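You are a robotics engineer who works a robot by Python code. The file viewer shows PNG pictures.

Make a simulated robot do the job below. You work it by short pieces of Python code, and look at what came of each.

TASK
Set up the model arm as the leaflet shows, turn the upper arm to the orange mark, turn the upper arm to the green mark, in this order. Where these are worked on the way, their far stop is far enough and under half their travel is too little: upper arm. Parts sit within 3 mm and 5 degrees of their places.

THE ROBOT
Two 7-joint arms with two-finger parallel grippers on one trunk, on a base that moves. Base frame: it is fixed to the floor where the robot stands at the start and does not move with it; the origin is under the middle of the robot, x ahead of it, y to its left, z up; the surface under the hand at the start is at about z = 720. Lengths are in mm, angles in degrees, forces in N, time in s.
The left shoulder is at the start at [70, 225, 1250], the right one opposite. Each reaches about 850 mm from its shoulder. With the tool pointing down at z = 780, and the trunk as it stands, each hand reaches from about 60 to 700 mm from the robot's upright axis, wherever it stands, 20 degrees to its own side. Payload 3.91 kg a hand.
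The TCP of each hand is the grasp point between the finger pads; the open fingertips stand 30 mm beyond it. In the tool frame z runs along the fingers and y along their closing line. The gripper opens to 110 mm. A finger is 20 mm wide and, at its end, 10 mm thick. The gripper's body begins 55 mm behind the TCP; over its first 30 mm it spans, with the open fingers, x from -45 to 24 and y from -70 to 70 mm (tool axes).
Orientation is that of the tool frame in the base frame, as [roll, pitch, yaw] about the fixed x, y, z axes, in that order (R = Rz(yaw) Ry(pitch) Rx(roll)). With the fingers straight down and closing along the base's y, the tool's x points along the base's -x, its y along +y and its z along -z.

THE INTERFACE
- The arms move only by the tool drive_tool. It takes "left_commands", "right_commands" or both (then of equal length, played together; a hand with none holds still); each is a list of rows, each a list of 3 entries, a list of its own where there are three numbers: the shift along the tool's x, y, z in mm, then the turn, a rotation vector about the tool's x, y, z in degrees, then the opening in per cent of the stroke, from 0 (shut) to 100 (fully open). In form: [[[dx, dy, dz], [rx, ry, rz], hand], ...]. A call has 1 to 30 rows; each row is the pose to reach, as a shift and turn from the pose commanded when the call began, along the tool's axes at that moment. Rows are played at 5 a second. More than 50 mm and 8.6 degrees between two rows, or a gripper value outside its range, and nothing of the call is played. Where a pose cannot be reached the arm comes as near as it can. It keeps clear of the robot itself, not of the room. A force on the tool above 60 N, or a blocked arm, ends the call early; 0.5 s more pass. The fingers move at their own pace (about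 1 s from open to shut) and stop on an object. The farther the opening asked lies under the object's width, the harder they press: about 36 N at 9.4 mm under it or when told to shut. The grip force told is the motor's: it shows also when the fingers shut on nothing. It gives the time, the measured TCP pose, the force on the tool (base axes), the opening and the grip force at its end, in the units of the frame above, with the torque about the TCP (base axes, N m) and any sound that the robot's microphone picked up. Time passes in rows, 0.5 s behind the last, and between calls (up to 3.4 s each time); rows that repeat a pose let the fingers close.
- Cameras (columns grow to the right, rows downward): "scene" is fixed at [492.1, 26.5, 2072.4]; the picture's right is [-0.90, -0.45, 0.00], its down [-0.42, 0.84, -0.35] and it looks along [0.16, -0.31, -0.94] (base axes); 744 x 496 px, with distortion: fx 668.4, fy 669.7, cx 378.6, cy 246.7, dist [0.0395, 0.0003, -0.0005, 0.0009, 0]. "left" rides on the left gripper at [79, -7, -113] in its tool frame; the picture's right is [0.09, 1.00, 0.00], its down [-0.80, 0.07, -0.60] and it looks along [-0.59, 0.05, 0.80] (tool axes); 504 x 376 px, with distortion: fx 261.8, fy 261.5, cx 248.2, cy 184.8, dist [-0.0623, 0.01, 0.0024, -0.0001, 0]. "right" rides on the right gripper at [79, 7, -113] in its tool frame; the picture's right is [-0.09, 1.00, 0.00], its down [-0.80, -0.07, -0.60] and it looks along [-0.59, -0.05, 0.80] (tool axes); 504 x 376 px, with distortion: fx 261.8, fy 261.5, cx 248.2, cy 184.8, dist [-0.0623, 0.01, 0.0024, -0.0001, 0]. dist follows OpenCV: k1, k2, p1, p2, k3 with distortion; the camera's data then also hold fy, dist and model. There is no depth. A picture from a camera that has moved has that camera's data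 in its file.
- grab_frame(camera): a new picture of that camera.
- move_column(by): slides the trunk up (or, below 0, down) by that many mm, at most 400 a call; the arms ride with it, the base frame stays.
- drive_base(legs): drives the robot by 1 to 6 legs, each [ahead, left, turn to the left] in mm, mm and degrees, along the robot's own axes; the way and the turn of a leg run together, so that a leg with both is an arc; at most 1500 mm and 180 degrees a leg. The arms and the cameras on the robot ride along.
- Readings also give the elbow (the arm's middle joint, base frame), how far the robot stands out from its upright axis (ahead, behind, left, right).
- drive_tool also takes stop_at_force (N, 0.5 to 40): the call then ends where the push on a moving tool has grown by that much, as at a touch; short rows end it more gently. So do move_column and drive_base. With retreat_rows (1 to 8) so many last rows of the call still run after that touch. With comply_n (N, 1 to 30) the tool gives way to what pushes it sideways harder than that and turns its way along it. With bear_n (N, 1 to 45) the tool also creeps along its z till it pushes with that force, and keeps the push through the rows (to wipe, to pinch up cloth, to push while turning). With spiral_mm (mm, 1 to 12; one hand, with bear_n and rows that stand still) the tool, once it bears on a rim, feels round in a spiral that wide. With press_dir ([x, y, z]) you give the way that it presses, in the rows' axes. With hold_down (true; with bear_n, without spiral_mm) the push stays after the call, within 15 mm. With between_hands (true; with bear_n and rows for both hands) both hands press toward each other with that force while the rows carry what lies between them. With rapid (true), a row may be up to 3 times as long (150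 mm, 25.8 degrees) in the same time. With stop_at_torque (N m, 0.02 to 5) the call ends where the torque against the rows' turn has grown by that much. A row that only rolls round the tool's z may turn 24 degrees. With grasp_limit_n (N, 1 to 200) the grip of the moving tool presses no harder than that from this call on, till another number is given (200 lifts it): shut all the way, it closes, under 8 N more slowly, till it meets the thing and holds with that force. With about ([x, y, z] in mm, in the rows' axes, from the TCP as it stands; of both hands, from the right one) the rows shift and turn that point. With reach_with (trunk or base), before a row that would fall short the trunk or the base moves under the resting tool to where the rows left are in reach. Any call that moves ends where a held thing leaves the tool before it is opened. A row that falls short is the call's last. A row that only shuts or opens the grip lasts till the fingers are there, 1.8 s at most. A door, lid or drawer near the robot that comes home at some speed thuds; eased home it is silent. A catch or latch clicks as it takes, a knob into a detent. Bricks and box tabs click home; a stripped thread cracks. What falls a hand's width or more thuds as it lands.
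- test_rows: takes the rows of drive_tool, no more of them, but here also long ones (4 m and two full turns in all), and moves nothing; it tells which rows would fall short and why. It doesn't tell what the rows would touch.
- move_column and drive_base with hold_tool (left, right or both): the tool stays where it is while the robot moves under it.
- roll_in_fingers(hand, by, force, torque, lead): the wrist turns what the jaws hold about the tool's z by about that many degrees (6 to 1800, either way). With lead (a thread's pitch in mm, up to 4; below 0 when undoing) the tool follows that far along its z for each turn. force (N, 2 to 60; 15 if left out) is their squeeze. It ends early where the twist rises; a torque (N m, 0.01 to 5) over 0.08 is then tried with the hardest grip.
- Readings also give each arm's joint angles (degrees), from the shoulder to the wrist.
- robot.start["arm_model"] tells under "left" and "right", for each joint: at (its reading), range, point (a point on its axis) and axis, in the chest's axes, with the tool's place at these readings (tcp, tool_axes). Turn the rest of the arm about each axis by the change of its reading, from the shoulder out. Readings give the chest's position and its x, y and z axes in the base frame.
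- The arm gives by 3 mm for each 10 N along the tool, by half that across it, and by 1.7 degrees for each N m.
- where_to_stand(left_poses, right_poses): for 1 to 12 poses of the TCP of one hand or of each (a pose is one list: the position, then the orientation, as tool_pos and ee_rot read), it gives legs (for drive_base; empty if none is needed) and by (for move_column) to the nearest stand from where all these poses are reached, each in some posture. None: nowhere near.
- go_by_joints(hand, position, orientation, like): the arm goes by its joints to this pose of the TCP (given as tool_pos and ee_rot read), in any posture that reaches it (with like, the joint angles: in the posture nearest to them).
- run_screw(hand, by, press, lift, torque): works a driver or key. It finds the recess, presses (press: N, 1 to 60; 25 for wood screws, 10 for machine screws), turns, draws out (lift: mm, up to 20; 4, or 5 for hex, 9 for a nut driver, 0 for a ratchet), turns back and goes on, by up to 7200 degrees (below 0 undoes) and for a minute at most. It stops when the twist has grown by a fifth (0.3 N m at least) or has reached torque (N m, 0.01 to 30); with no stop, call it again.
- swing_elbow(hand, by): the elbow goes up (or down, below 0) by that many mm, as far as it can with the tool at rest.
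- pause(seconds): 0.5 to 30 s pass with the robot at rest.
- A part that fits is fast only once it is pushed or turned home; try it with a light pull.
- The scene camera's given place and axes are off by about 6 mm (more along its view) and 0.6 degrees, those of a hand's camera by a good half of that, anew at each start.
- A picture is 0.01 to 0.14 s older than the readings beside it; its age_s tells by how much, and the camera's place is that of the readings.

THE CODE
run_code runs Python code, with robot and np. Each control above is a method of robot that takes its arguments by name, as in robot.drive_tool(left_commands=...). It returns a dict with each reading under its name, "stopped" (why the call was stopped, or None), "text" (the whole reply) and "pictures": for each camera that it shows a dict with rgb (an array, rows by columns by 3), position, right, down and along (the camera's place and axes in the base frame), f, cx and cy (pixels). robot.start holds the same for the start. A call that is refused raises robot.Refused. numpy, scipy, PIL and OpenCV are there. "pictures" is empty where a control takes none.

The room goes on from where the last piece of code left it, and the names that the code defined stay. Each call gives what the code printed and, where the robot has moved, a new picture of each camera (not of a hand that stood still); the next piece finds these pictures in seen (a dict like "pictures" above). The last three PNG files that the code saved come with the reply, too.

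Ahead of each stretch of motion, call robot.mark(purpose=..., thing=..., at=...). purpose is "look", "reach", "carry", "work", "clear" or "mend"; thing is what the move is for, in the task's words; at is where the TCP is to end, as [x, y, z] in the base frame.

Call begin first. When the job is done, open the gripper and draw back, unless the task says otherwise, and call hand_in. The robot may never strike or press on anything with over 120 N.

Request:
begin()

```text
The code runs in /workdir/runs/start0.
t: 0.0
left_tool_pos: [344.6, 294.5, 1177.9]
left_ee_rot: [-180.0, -0.2, 180.0]
left_ft_force: [0.3, -0.2, 1.0]
left_wrist_torque: [-0.01, -0.01, -0.03]
left_gripper_width: 109.9
left_grip_force: 0.1
left_joint angles: [2.7, 131.9, 21.8, 129.5, -75.1, 45.8, 143.3]
left_elbow: [81.8, 441.2, 1458.5]
right_tool_pos: [393.7, -420.6, 1150.0]
right_ee_rot: [-180.0, -0.1, 179.9]
right_ft_force: [-0.1, 0.0, -0.3]
right_wrist_torque: [0.01, 0.01, 0.01]
right_gripper_width: 109.7
right_grip_force: 0.1
right_joint angles: [-4.4, 123.5, 11.5, 108.5, -83.9, 33.4, 115.1]
right_elbow: [102.5, -473.1, 1416.8]
trunk travel left (down, up): [-745.0, 195.0]
robot x, y, heading: [1.8, 0.6, -0.0]
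stands out: [444.0, 265.0, 523.0, 552.0]
chest position: [2.9, -0.6, 1249.6]
chest axes: [[1.0, 0.0, -0.0026], [0.0, 1.0, 0.0005], [0.0026, -0.0005, 1.0]]
at 0 s; pictures: scene, right, left
```

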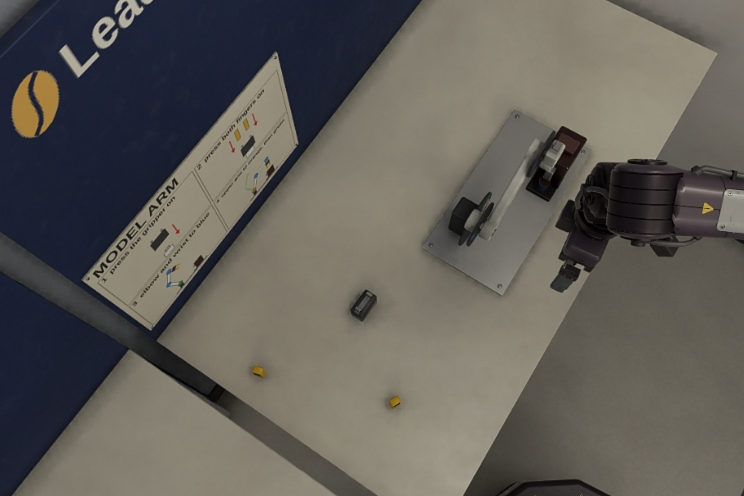

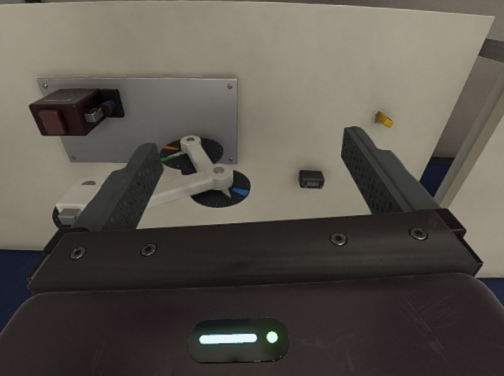

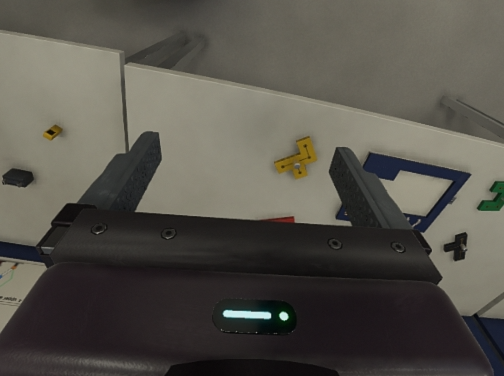

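```python
from PIL import Image
import cv2, os
print(os.listdir('.'))
P=robot.start['pictures']
for k,v in P.items():
    print(k,{a:(b if a!='rgb' else b.shape) for a,b in v.items()})
print({k:v for k,v in robot.start.items() if k not in('pictures','text')})
def crop(pic,box,s,name):
    im=Image.fromarray(pic['rgb'] if isinstance(pic,dict) else pic).crop(box)
    im=im.resize((int(im.width*s),int(im.height*s)),Image.LANCZOS); im.save(name)
crop(P['scene'],(70,40,310,340),4,'a.png')
crop(P['scene'],(400,90,620,310),5,'b.png')
crop(P['right'],(10,60,270,250),4,'c.png')
```

```text
['now.json', '.link', '.new', '.mark', '.shown', 'printed.txt', 'pics']
scene {'position': array([ 492.1,   26.5, 2072.4]), 'right': array([-0.8952, -0.4457,  0.    ]), 'down': array([-0.4176,  0.8388, -0.3493]), 'along': array([ 0.1557, -0.3127, -0.937 ]), 'f': 668.4, 'cx': 378.6, 'cy': 246.7, 'fy': 669.7, 'dist': array([ 0.0395,  0.0003, -0.0005,  0.0009,  0.    ]), 'model': 'radial', 'age_s': 0.105, 'rgb': (496, 744, 3)}
right {'position': array([ 315.4, -412.1, 1262.7]), 'right': array([8.730e-02, 9.962e-01, 1.000e-04]), 'down': array([ 0.8015, -0.0704,  0.5937]), 'along': array([ 0.5914, -0.0517, -0.8047]), 'f': 261.8, 'cx': 248.2, 'cy': 184.8, 'fy': 261.5, 'dist': array([-0.0623,  0.01  ,  0.0024, -0.0001,  0.    ]), 'model': 'radial', 'age_s': 0.091, 'rgb': (376, 504, 3)}
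left {'position': array([ 264.7,  286.5, 1291.3]), 'right': array([-0.0888,  0.996 , -0.    ]), 'down': array([0.8015, 0.0716, 0.5936]), 'along': array([ 0.5913,  0.0527, -0.8047]), 'f': 261.8, 'cx': 248.2, 'cy': 184.8, 'fy': 261.5, 'dist': array([-0.0623,  0.01  ,  0.0024, -0.0001,  0.    ]), 'model': 'radial', 'age_s': 0.082, 'rgb': (376, 504, 3)}
{'stopped': None, 't': 0.0, 'left_tool_pos': [344.6, 294.5, 1177.9], 'left_ee_rot': [-180.0, -0.2, 180.0], 'left_ft_force': [0.3, -0.2, 1.0], 'left_wrist_torque': [-0.01, -0.01, -0.03], 'left_gripper_width': 109.9, 'left_grip_force': 0.1, 'left_joint angles': [2.7, 131.9, 21.8, 129.5, -75.1, 45.8, 143.3], 'left_elbow': [81.8, 441.2, 1458.5], 'right_tool_pos': [393.7, -420.6, 1150.0], 'right_ee_rot': [-180.0, -0.1, 179.9], 'right_ft_force': [-0.1, 0.0, -0.3], 'right_wrist_torque': [0.01, 0.01, 0.01], 'right_gripper_width': 109.7, 'right_grip_force': 0.1, 'right_joint angles': [-4.4, 123.5, 11.5, 108.5, -83.9, 33.4, 115.1], 'right_elbow': [102.5, -473.1, 1416.8], 'trunk travel left (down, up)': [-745.0, 195.0], 'robot x, y, heading': [1.8, 0.6, -0.0], 'stands out': [444.0, 265.0, 523.0, 552.0], 'chest position': [2.9, -0.6, 1249.6], 'chest axes': [[1.0, 0.0, -0.0026], [0.0, 1.0, 0.0005], [0.0026, -0.0005, 1.0]], 'arm_model': {'left': {'at': [2.67, 131.88, 21.77, 129.51, -75.11, 45.77, 143.29], 'range': [[-66.0, 170.0], [-23.0, 147.0], [-147.0, 147.0], [2.0, 144.0], [-84.0, 84.0], [-115.0, 115.0], [-172.0, 172.0]], 'point': [[66.8, 155.6, 0.3], [66.8, 225.6, 0.3], [63.8, 292.6, 60.2], [75.2, 444.1, 206.6], [293.2, 263.0, 170.9], [336.5, 295.1, 118.7], [336.8, 295.1, 63.7]], 'axis': [[0.0, -1.0, 0.0005], [0.9988, 0.0, 0.0492], [0.0329, -0.7449, -0.6664], [0.4044, 0.6196, -0.6727], [-0.5562, -0.4172, -0.7187], [-0.5977, 0.8017, -0.0028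], [-0.0042, 0.0004, 1.0]], 'slides': [False, False, False, False, False, False, False], 'tcp': [337.3, 295.0, -71.3], 'tool_axes': [[-1.0, 0.0001, -0.0042], [0.0001, 1.0, -0.0004], [0.0042, -0.0004, -1.0]]}, 'right': {'at': [-4.37, 123.49, 11.55, 108.46, -83.9, 33.39, 115.11], 'range': [[-66.0, 170.0], [-23.0, 147.0], [-147.0, 147.0], [2.0, 144.0], [-84.0, 84.0], [-115.0, 115.0], [-172.0, 172.0]], 'point': [[66.8, -154.4, 0.4], [66.8, -224.4, 0.5], [70.4, -299.4, 50.0], [98.8, -472.3, 167.5], [369.6, -382.3, 154.4], [387.4, -419.7, 91.8], [387.6, -419.7, 36.8]], 'axis': [[0.0, -1.0, 0.0005], [-0.9973, 0.0, 0.0737], [0.0407, -0.8338, 0.5506], [-0.1394, 0.5409, 0.8294], [0.3519, -0.7559, 0.5521], [0.9055, 0.4243, 0.0036], [0.0042, -0.0004, -1.0]], 'slides': [False, False, False, False, False, False, False], 'tcp': [388.2, -419.8, -98.2], 'tool_axes': [[-1.0, 0.0001, -0.0042], [0.0001, 1.0, -0.0004], [0.0042, -0.0004, -1.0]]}}}
at 0 s; pictures: a.png, b.png, c.png
```

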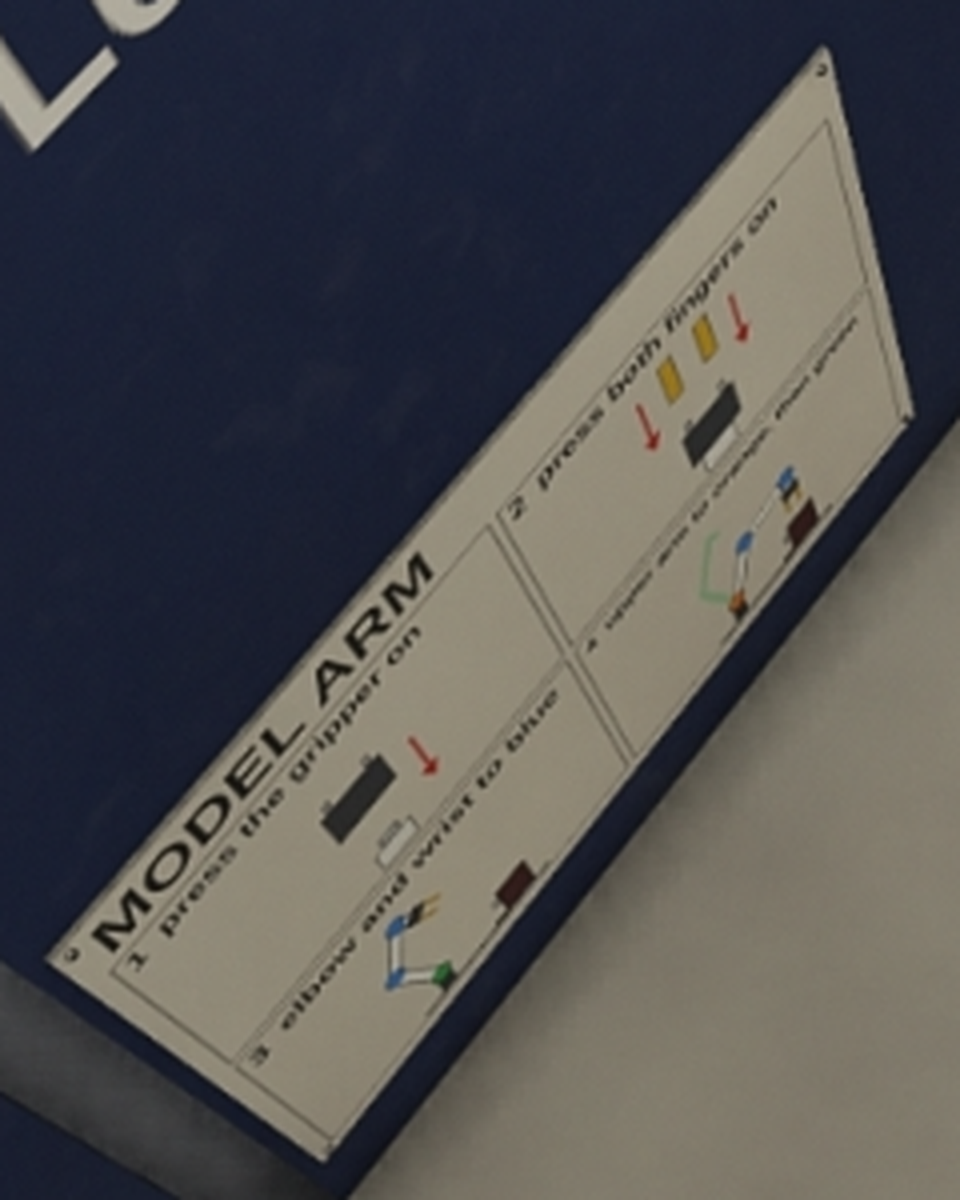

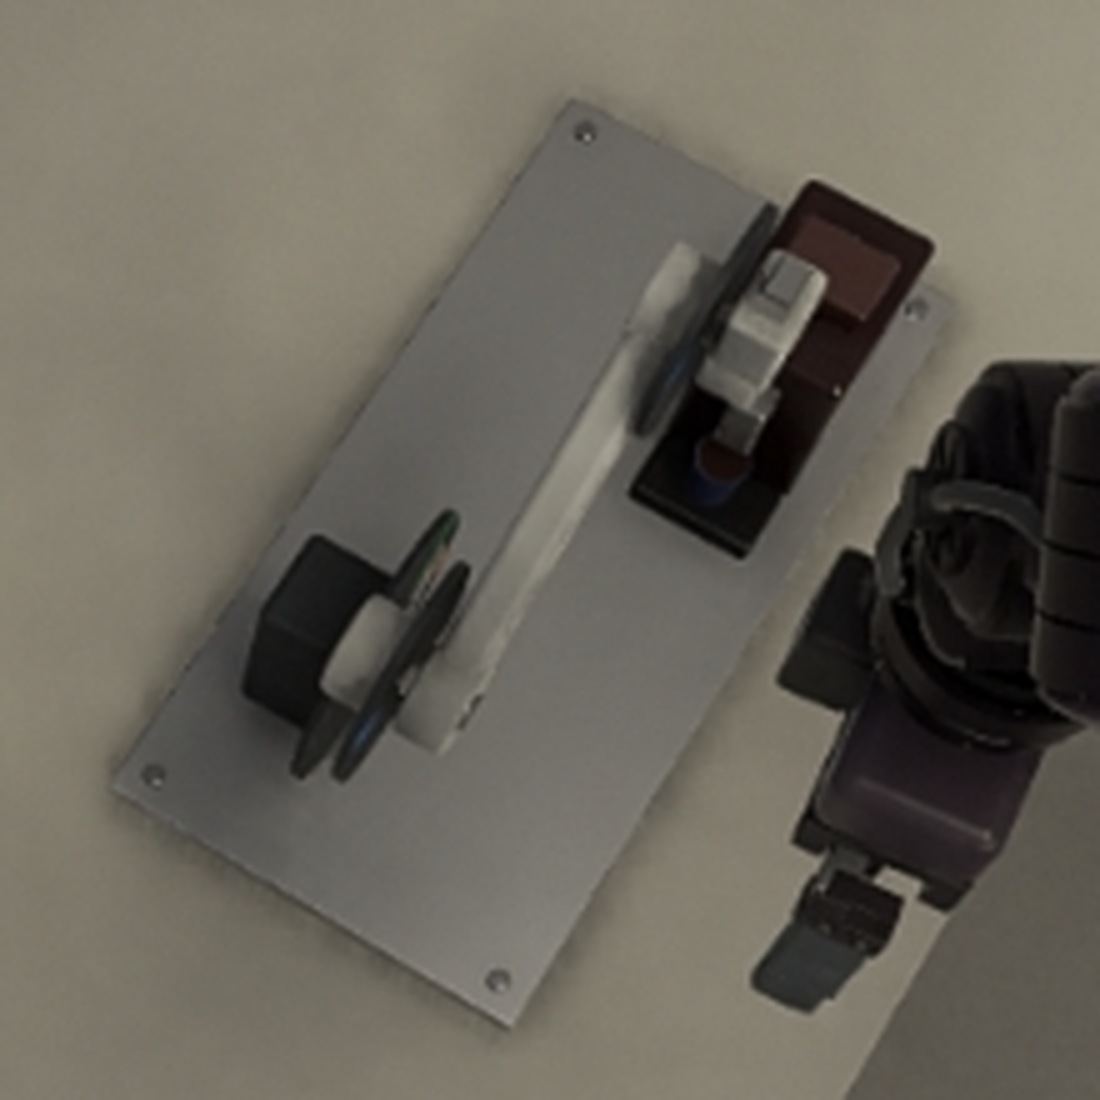

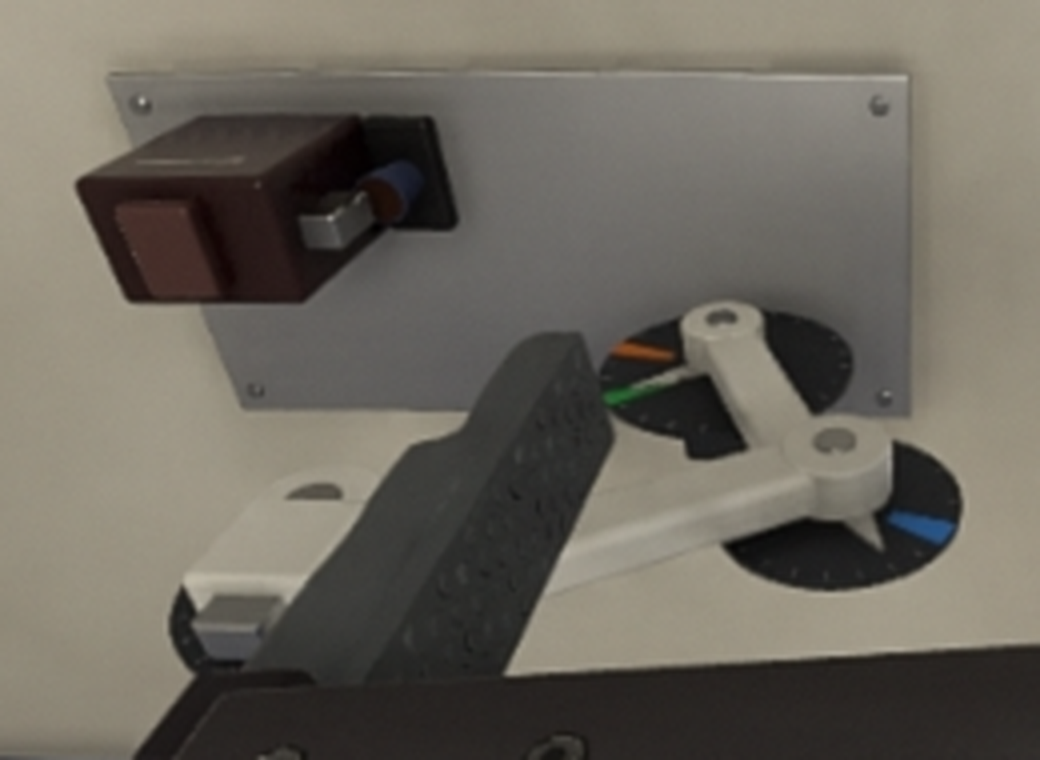

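```python
from scipy.spatial.transform import Rotation as Rot
from scipy.optimize import least_squares
def getpic(r,cam):
    return r['pictures'][cam] if 'pictures' in r else r
def avg(cam,n=8):
    ps=[getpic(robot.grab_frame(camera=cam),cam) for i in range(n)]
    p=dict(ps[-1]); p['rgb']=np.mean([q['rgb'].astype(float) for q in ps],0).round().astype(np.uint8)
    p['rgbf']=np.mean([q['rgb'].astype(float) for q in ps],0)
    return p
def K(p): return np.array([[p['f'],0,p['cx']],[0,p.get('fy',p['f']),p['cy']],[0,0,1.]])
def RC(p): return np.array([p['right'],p['down'],p['along']])
def ray(p,uv):
    n=cv2.undistortPoints(np.array([[uv]],float),K(p),np.array(p['dist'],float))[0,0]
    d=RC(p).T@np.array([n[0],n[1],1]); return np.array(p['position']),d/np.linalg.norm(d)
def onz(p,uv,z):
    o,d=ray(p,uv); return o+d*(z-o[2])/d[2]
def onplane(p,uv,pt,n):
    o,d=ray(p,uv); return o+d*((np.array(pt)-o)@n)/(d@n)
def proj(p,X):
    X=np.atleast_2d(np.array(X,float)); c=(X-p['position'])@RC(p).T
    return cv2.projectPoints(c,np.zeros(3),np.zeros(3),K(p),np.array(p['dist'],float))[0][:,0]
def tri(*pu):
    A=np.zeros((3,3));b=np.zeros(3);rs=[ray(p,uv) for p,uv in pu]
    for o,d in rs:
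        M=np.eye(3)-np.outer(d,d);A+=M;b+=M@o
    X=np.linalg.solve(A,b)
    return X.round(1),[round(float(np.linalg.norm(np.cross(X-o,d))),1) for o,d in rs]
S0=avg('scene',16);R0=avg('right',16);L0=avg('left',16)
src=np.float32([[70+47/4,40+962/4],[70+826/4,40+45/4],[70+915/4,40+418/4],[70+326/4,40+1163/4]])-0.5
M=cv2.getPerspectiveTransform(src,np.float32([[0,0],[1400,0],[1400,900],[0,900]]))
w=cv2.warpPerspective(S0['rgbf'],M,(1400,900),flags=cv2.INTER_CUBIC)
Image.fromarray(np.clip(w*1.6,0,255).astype(np.uint8)).save('a.png')
from PIL import ImageDraw
def zoom(p,box,s,name=None,gain=1.0,gamma=1.0,pts=None,grid=10):
    a=p.get('rgbf',p['rgb']).astype(np.float32)[box[1]:box[3],box[0]:box[2]]
    a=cv2.resize(a,None,fx=s,fy=s,interpolation=cv2.INTER_CUBIC)
    a=255*(np.clip(a*gain,0,255)/255)**gamma
    im=Image.fromarray(a.astype(np.uint8));d=ImageDraw.Draw(im)
    if grid:
        for u in range(-(-box[0]//grid)*grid,box[2],grid):
            x=(u-box[0]+.5)*s; d.line([x,0,x,6],fill=(255,255,0)); d.text((x-8,7),str(u),fill=(255,255,0))
        for v in range(-(-box[1]//grid)*grid,box[3],grid):
            y=(v-box[1]+.5)*s; d.line([0,y,6,y],fill=(255,255,0)); d.text((8,y-5),str(v),fill=(255,255,0))
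    if pts is not None:
        for u,v in pts:
            x=(u-box[0]+.5)*s;y=(v-box[1]+.5)*s; d.ellipse([x-2,y-2,x+2,y+2],fill=(255,0,0))
    if name: im.save(name)
    return im
zoom(S0,(240,275,420,425),6,'b.png',gain=1.5)
a=zoom(R0,(285,100,405,200),7,gain=1.4);b=zoom(L0,(0,110,80,210),7,gain=1.4)
def side(ims,name):
    im=Image.new('RGB',(sum(i.width for i in ims),max(i.height for i in ims)));x=0
    for i in ims: im.paste(i,(x,0));x+=i.width
    im.save(name)
side([a,b],'c.png')
```

```text
at 0 s; pictures: a.png, b.png, c.png
```

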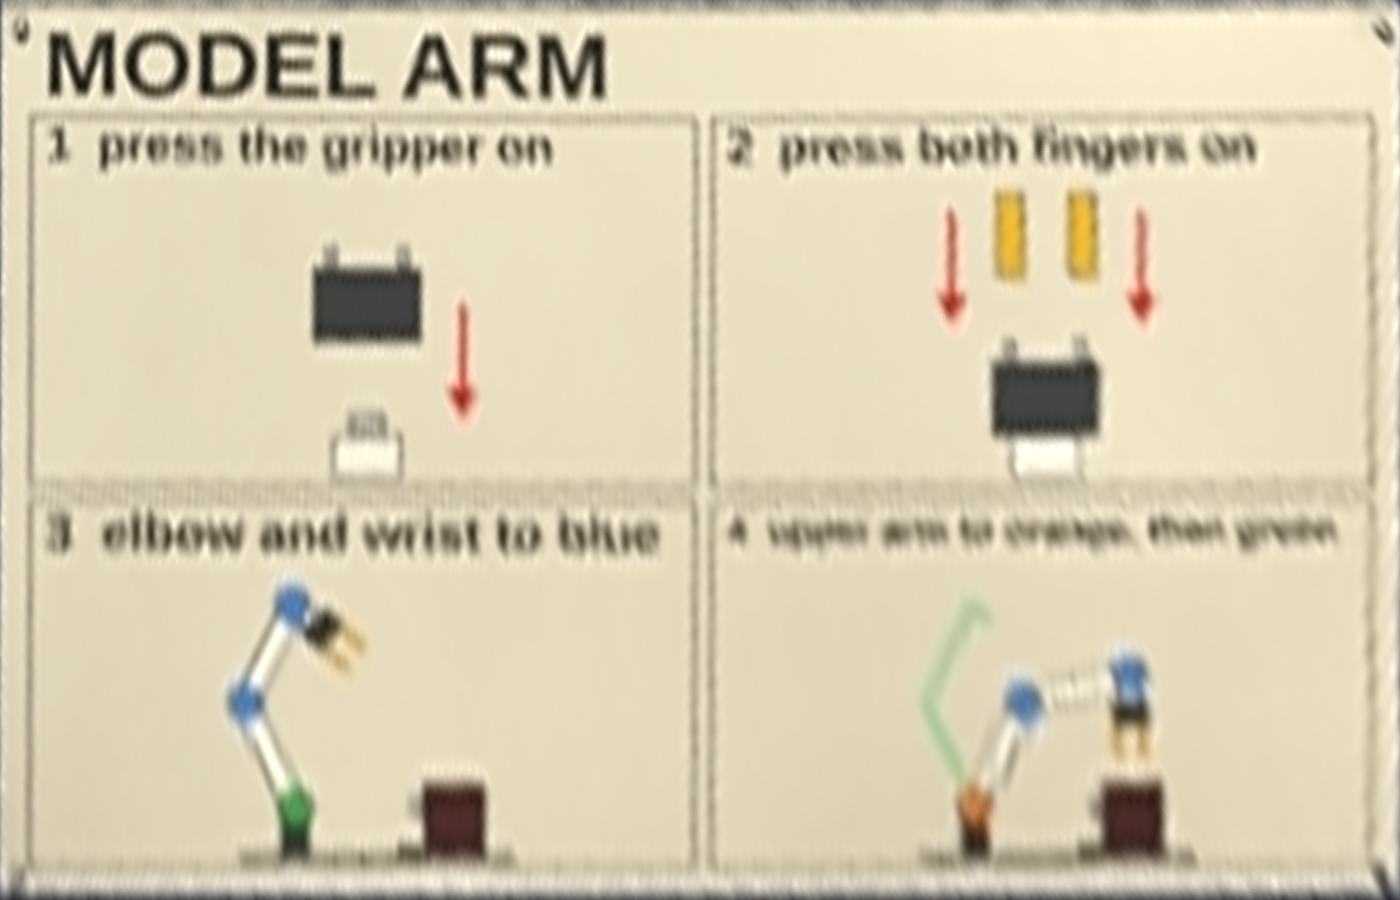

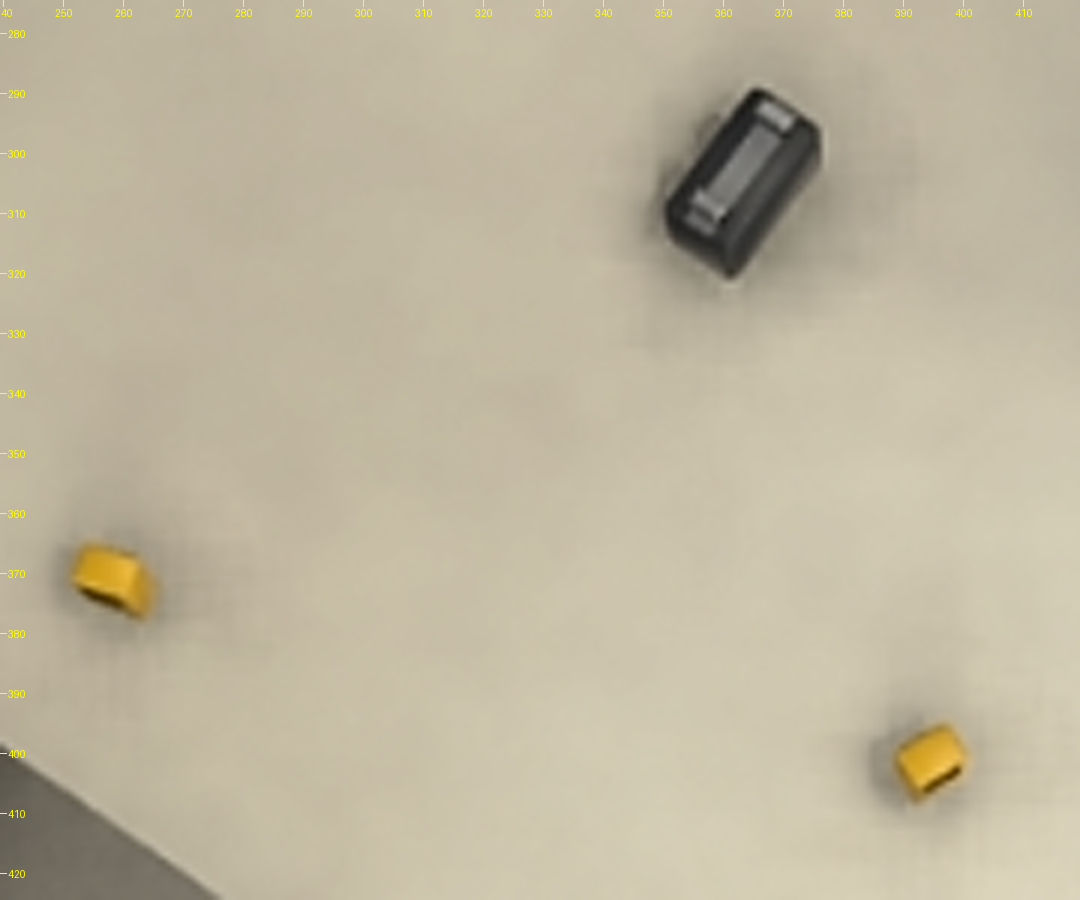

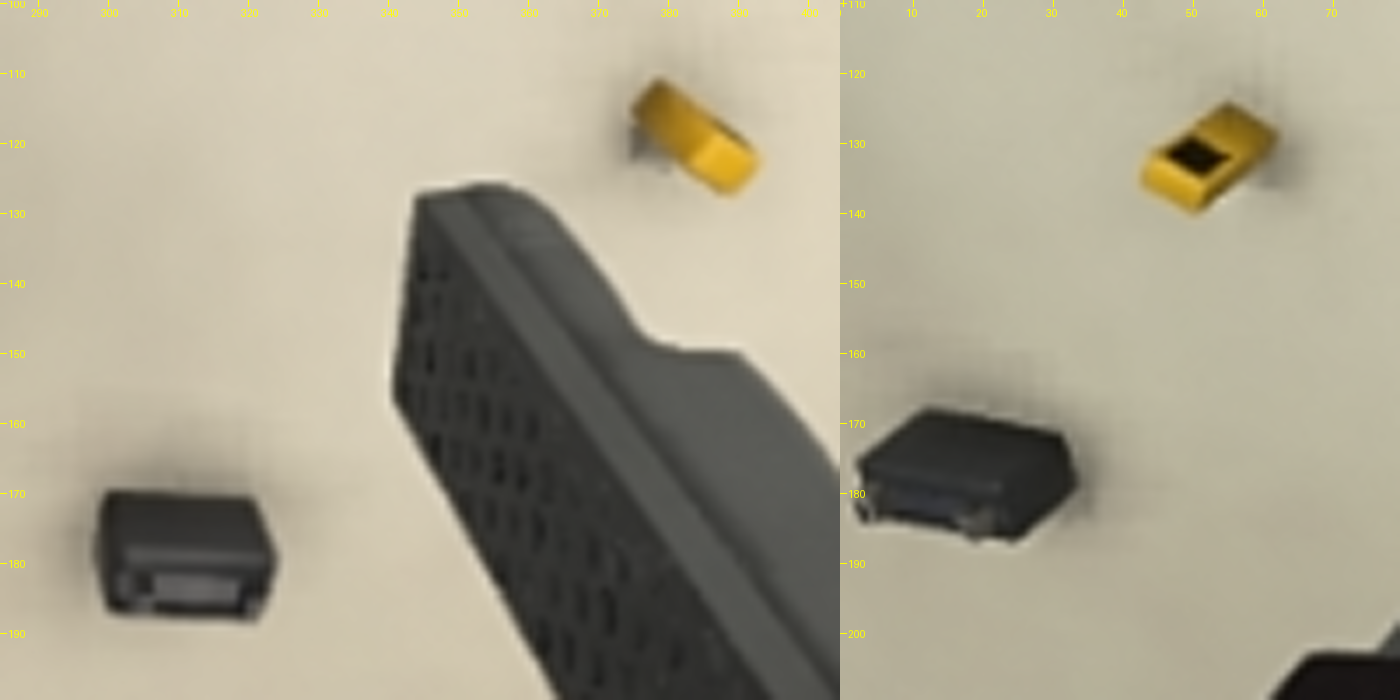

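```python
zoom(S0,(415,100,600,300),6,'a.png',gain=1.5,gamma=0.8)
zoom(R0,(20,70,260,240),6,'b.png',gain=1.3,gamma=0.8)
print('plate corners')
for s,r in [((422.5,247.5),(237,163)),((502,294.5),(237,78.5)),((514,110),(70.5,161.7)),((591,149),(37,78.5))]:
    print(tri((S0,s),(R0,r)),onz(S0,s,724).round(1),onz(R0,r,724).round(1))
print('finger A top',tri((S0,(394.5,400.5)),(R0,(388,123)),(L0,(47.5,136.5))))
print('gripper top',tri((S0,(363,302)),(R0,(311.5,183.3)),(L0,(13,181))))
print('finger B',onz(S0,(257.5,369.3),770))
```

```text
plate corners
(array([ 631.2, -462.4,  740. ]), [4.4, 4.4]) [ 630.8 -463.9  724. ] [ 643.8 -467.9  724. ]
(array([ 441. , -441.9,  737.3]), [4.4, 4.4]) [ 437.4 -443.2  724. ] [ 447.5 -445.9  724. ]
(array([ 582.6, -843.9,  759.9]), [1.5, 1.5]) [ 585.5 -865.9  724. ] [ 601.5 -876.8  724. ]
(array([ 395. , -817.8,  768.9]), [1.5, 1.5]) [ 390.8 -848.5  724. ] [ 403.  -852.8  724. ]
finger A top (array([ 547.3, -143. ,  768. ]), [5.7, 3.1, 5.3])
gripper top (array([ 689.9, -291.1,  762.2]), [5.2, 3.6, 3.9])
finger B [806.11335012 -76.08340699 770.        ]
at 0 s; pictures: a.png, b.png
```

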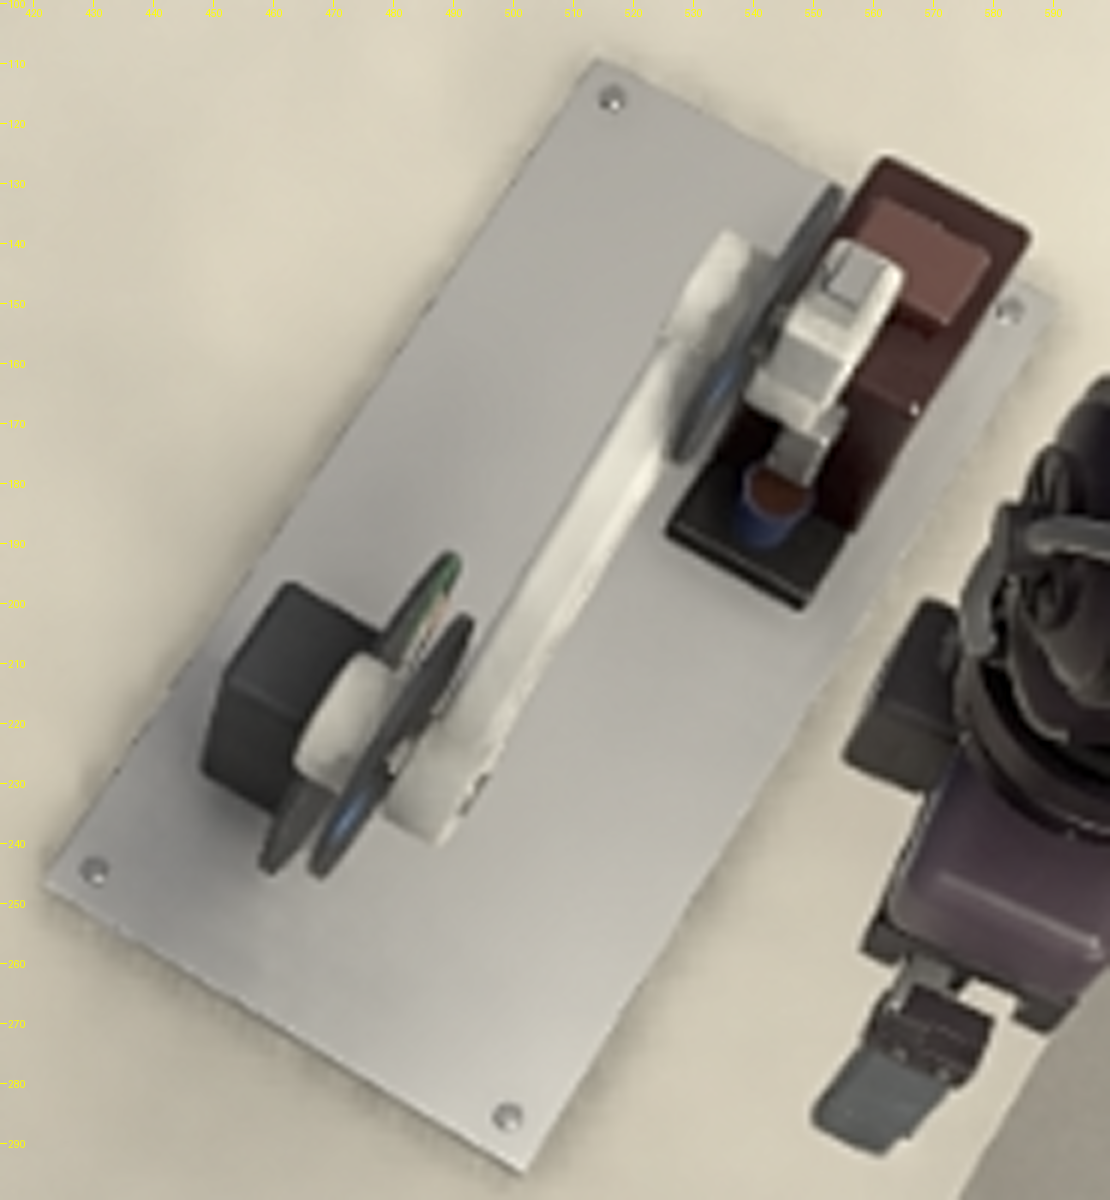

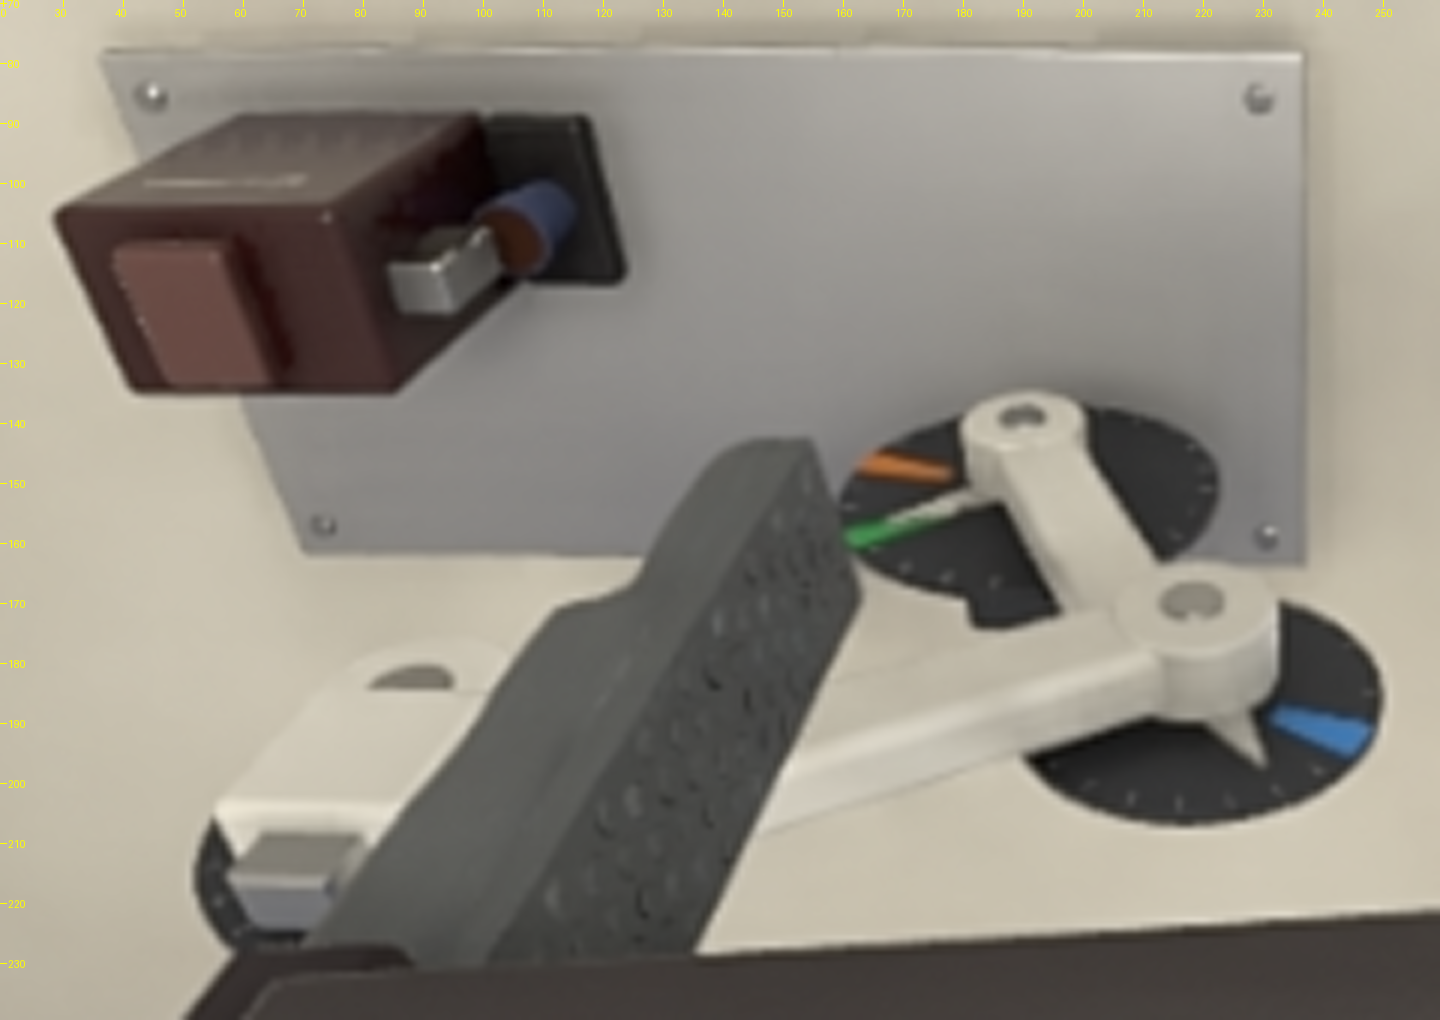

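```python
def z2(box,s,x,y): return (box[0]+x/s-.5,box[1]+y/s-.5)
bs=(415,100);br=(20,70)
S0['cam']='scene';R0['cam']='right';L0['cam']='left'
obs=[] # (name,pic,uv,sigma)
def add(n,p,uv,s=0.5): obs.append((n,p,tuple(uv),s))
for n,a,b in [('sc1',(95,870),(1267,537)),('sc2',(507,1116),(1259,98)),('sc3',(612,98),(323,524)),('sc4',(1007,310),(150,95)),
 ('c1',(42,885),(1307,565)),('c2',(524,1173),(1306,52)),('c3',(598,57),(305,553)),('c4',(1058,300),(100,50)),
 ('m1',(1033,234),(52,212)),('m2',(882,153),(128,394)),('m3',(915,408),(327,216)),
 ('elb',(476,795),(1192,600))]:
    add(n,S0,z2(bs,6,*a));add(n,R0,z2(br,6,*b))
add('fA',S0,(394.5,400.7));add('fA',R0,(388,123));add('fA',L0,(47.5,136.5))
add('g',S0,(363,302));add('g',R0,(311.5,183.3));add('g',L0,(13,180.7),1)
add('stud',S0,z2(bs,6,857,268),1);add('stud',R0,z2(br,6,288,900),1)
corr={c:np.zeros(6) for c in('scene','right','left')}
def cp(p,c=None):
    c=corr[p['cam']] if c is None else c
    R=RC(p);q=dict(p)
    U,_,V=np.linalg.svd(R);R=U@V
    q['position']=np.array(p['position'])+R.T@c[:3]
    Rn=Rot.from_rotvec(np.radians(c[3:])).as_matrix()@R
    q['right'],q['down'],q['along']=Rn
    return q
def BA(extra=None,verbose=True):
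    names=sorted({o[0] for o in obs});X0=[]
    for n in names:
        l=[(cp(o[1]),o[2]) for o in obs if o[0]==n]
        X0.append(tri(*l)[0] if len(l)>1 else onz(*l[0],740))
    def un(x): return dict(zip(('scene','right','left'),x[:18].reshape(3,6))),dict(zip(names,x[18:].reshape(-1,3)))
    def f(x):
        c,X=un(x);r=[];cache={}
        for n,p,uv,s in obs:
            if id(p) not in cache: cache[id(p)]=cp(p,c[p['cam']])
            r+=list((proj(cache[id(p)],X[n])[0]-uv)/s)
        r+=list(c['scene']/[4,4,8,.4,.4,.4])+list(c['right']/[2,2,3,.25,.25,.25])+list(c['left']/[2,2,3,.25,.25,.25])
        if extra: r+=list(extra(X,c))
        return np.array(r)
    s=least_squares(f,np.r_[corr['scene'],corr['right'],corr['left'],np.ravel(X0)],loss='soft_l1',f_scale=2)
    c,X=un(s.x);corr.update(c)
    if verbose:
        for k in c: print(k,c[k].round(2))
        r=f(s.x)
        for n in names: print(n,X[n].round(1),[tuple((r[2*i:2*i+2]*o[3]).round(1).tolist()) for i,o in enumerate(obs) if o[0]==n])
    return X
def ex(X,c):
    z=np.array([X['sc%d'%i][2] for i in (1,2,3,4)]);zc=np.array([X['c%d'%i][2] for i in (1,2,3,4)])
    return list((z-z.mean())/.2)+list((zc-zc.mean())/.2)+[(zc.mean()-725)/5,(z.mean()-zc.mean()-1)/1]
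X=BA(ex)
print(onz(cp(S0),(257.5,369.3),X['fA'][2]))
```

```text
scene [-0.81 -2.9  -2.77 -0.22  0.27  0.11]
right [ 0.51  0.07  1.8   0.01  0.08 -0.1 ]
left [ 0.06 -0.99 -0.84 -0.14  0.03 -0.06]
c1 [ 643.4 -467.3  727.9] [(-0.1, 0.0), (-0.1, -0.1)]
c2 [ 447.  -445.4  727.9] [(-0.0, 0.2), (-0.1, 0.1)]
c3 [ 598.1 -872.8  727.9] [(-0.2, -0.1), (-0.1, -0.3)]
c4 [ 401.4 -850.4  727.9] [(-0.0, 0.4), (-0.3, 0.3)]
elb [ 514.2 -471.8  950.3] [(0.0, -0.5), (0.3, -0.2)]
fA [ 550.6 -145.4  764.7] [(-0.0, -0.0), (0.0, 0.3), (-0.0, -0.3)]
g [ 695.1 -294.4  758.3] [(0.1, 0.1), (-0.1, -0.1), (0.1, 1.0)]
m1 [ 426.  -805.3  830.1] [(-0.1, 0.1), (-0.1, -0.0)]
m2 [ 484.4 -814.8  828.4] [(0.3, -0.2), (0.3, 0.0)]
m3 [ 437.8 -725.1  827.5] [(-0.1, 0.1), (-0.1, 0.0)]
sc1 [ 628.6 -481.   728.9] [(-0.0, -0.1), (0.1, -0.1)]
sc2 [ 460.2 -462.1  728.9] [(0.2, -0.0), (0.1, 0.1)]
sc3 [ 585.8 -857.8  728.9] [(-0.1, -0.0), (-0.0, -0.1)]
sc4 [ 417.3 -838.7  728.9] [(0.1, -0.1), (0.1, 0.0)]
stud [ 479.5 -609.2 1075.9] [(-0.2, 0.2), (-0.2, 0.0)]
[817.05180293 -79.29838337 764.72242755]
at 0 s; pictures: none, as the robot has not moved
```

```python
YAW=-6.4
def frame(yaw):
    y=np.radians(yaw);return np.array([np.cos(y),np.sin(y),0]),np.array([-np.sin(y),np.cos(y),0])
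N,T=frame(YAW);Z=np.array([0,0,1.])
def W(a,b,z): return a*N+b*T+z*Z
def Mo(X): return np.array([np.dot(X,N),np.dot(X,T),X[2]])
def rect(p,c,e1,e2,w,h,s,gain=1.4,gamma=.8,grid=10,lab=(0,0),sg=(1,1)):
    # picture of plane through c; e1 to the right, e2 up
    q=cp(p);u=(np.arange(int(w*s))+.5)/s-w/2;v=h/2-(np.arange(int(h*s))+.5)/s
    U,V=np.meshgrid(u,v);Xs=np.array(c)+U[...,None]*e1+V[...,None]*e2
    C=(Xs-q['position'])@RC(q).T;x=C[...,0]/C[...,2];y=C[...,1]/C[...,2];r2=x*x+y*y;k=q['dist']
    f=1+k[0]*r2+k[1]*r2*r2
    xd=x*f+2*k[2]*x*y+k[3]*(r2+2*x*x);yd=y*f+k[2]*(r2+2*y*y)+2*k[3]*x*y
    a=cv2.remap(p.get('rgbf',p['rgb']).astype(np.float32),(xd*q['f']+q['cx']).astype(np.float32),(yd*q['fy']+q['cy']).astype(np.float32),cv2.INTER_CUBIC)
    im=Image.fromarray((255*(np.clip(a*gain,0,255)/255)**gamma).astype(np.uint8));d=ImageDraw.Draw(im)
    gu=[g for g in range(-2000,2000,grid) if abs(g-lab[0])<w/2];gv=[g for g in range(-2000,2000,grid) if abs(g-lab[1])<h/2]
    for g in gu:
        xx=((g-lab[0])*sg[0]+w/2)*s;d.text((xx-9,1),str(g),fill=(255,0,0))
        for g2 in gv:
            yy=(h/2-(g2-lab[1])*sg[1])*s;d.ellipse([xx-1,yy-1,xx+1,yy+1],fill=(255,0,0))
    for g2 in gv: d.text((1,(h/2-(g2-lab[1])*sg[1])*s-5),str(g2),fill=(255,0,0))
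    return im
EX=np.array([1.,0,0]);EY=np.array([0,1.,0])
def top(p,c,w=80,s=6,**k): return rect(p,c,EX,EY,w,w,s,lab=c[:2],**k)
def front(p,a,b,z,w,h,s,**k): return rect(p,W(a,b,z),-T,Z,w,h,s,lab=(b,z),sg=(-1,1),**k)
side([top(S0,[695,-294,758]),top(S0,[550,-145,765]),top(S0,[817,-79,765])],'a.png')
side([front(R0,564,-500,930,280,340,2.7,grid=20),front(R0,594,-500,930,280,340,2.7,grid=20)],'b.png')
def Rdown(yaw): return Rot.from_euler('xyz',[180,0,yaw],degrees=True)
def Rfront(phi):
    # tool z along N, tool x at angle phi (seen from robot: 0 = right(-T), 90 = up)
    x=-T*np.cos(np.radians(phi))+Z*np.sin(np.radians(phi));return Rot.from_matrix(np.array([x,np.cross(N,x),N]).T)
def pose(p,R): return [float(v) for v in list(p)+list(R.as_euler('xyz',degrees=True))]
import warnings;warnings.filterwarnings('ignore')
ps=[pose([695,-294,765],Rdown(174)),pose([480,-609,1150],Rdown(173.6)),pose([550,-145,770],Rdown(148)),pose([482,-590,1200],Rdown(263.6)),pose([817,-79,770],Rdown(276)),pose([460,-607,1020],Rfront(90)),pose([460,-540,1090],Rfront(-40)),pose([540,-510,870],Rfront(120))]
print(robot.where_to_stand(right_poses=ps))
print(robot.where_to_stand(right_poses=ps[:4]))
print(robot.where_to_stand(right_poses=ps[:5]))
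print(robot.test_rows(right_commands=[[[-300,126,380],[0,0,6],80]]))
```

```text
{'stopped': None, 'text': 'legs: [[75.0, -75.0, 0.0], [0.0, 0.0, 30.0]]\nby: -100.0', 'legs': [[75.0, -75.0, 0.0], [0.0, 0.0, 30.0]], 'by': -100.0, 'pictures': {}}
{'stopped': None, 'text': 'legs: [[150.0, -150.0, 0.0]]\nby: -100.0', 'legs': [[150.0, -150.0, 0.0]], 'by': -100.0, 'pictures': {}}
{'stopped': None, 'text': 'legs: [[150.0, -150.0, 0.0], [0.0, 0.0, 30.0]]\nby: -100.0', 'legs': [[150.0, -150.0, 0.0], [0.0, 0.0, 30.0]], 'by': -100.0, 'pictures': {}}
{'stopped': None, 'text': 'right hand would fall short: row 1 (row 1: joint 1, 2 at its end (1 is at the shoulder); short by 206.0 mm and 2.0 degrees; the last pose is in reach with the trunk moved by -100.0 mm; with reach_with the robot looks for a place from which the rows are in reach)', 'right hand would fall short': 'row 1 (row 1: joint 1, 2 at its end (1 is at the shoulder); short by 206.0 mm and 2.0 degrees; the last pose is in reach with the trunk moved by -100.0 mm; with reach_with the robot looks for a place from which the rows are in reach)', 'pictures': {}}
at 0 s; pictures: scene, a.png, b.png
```

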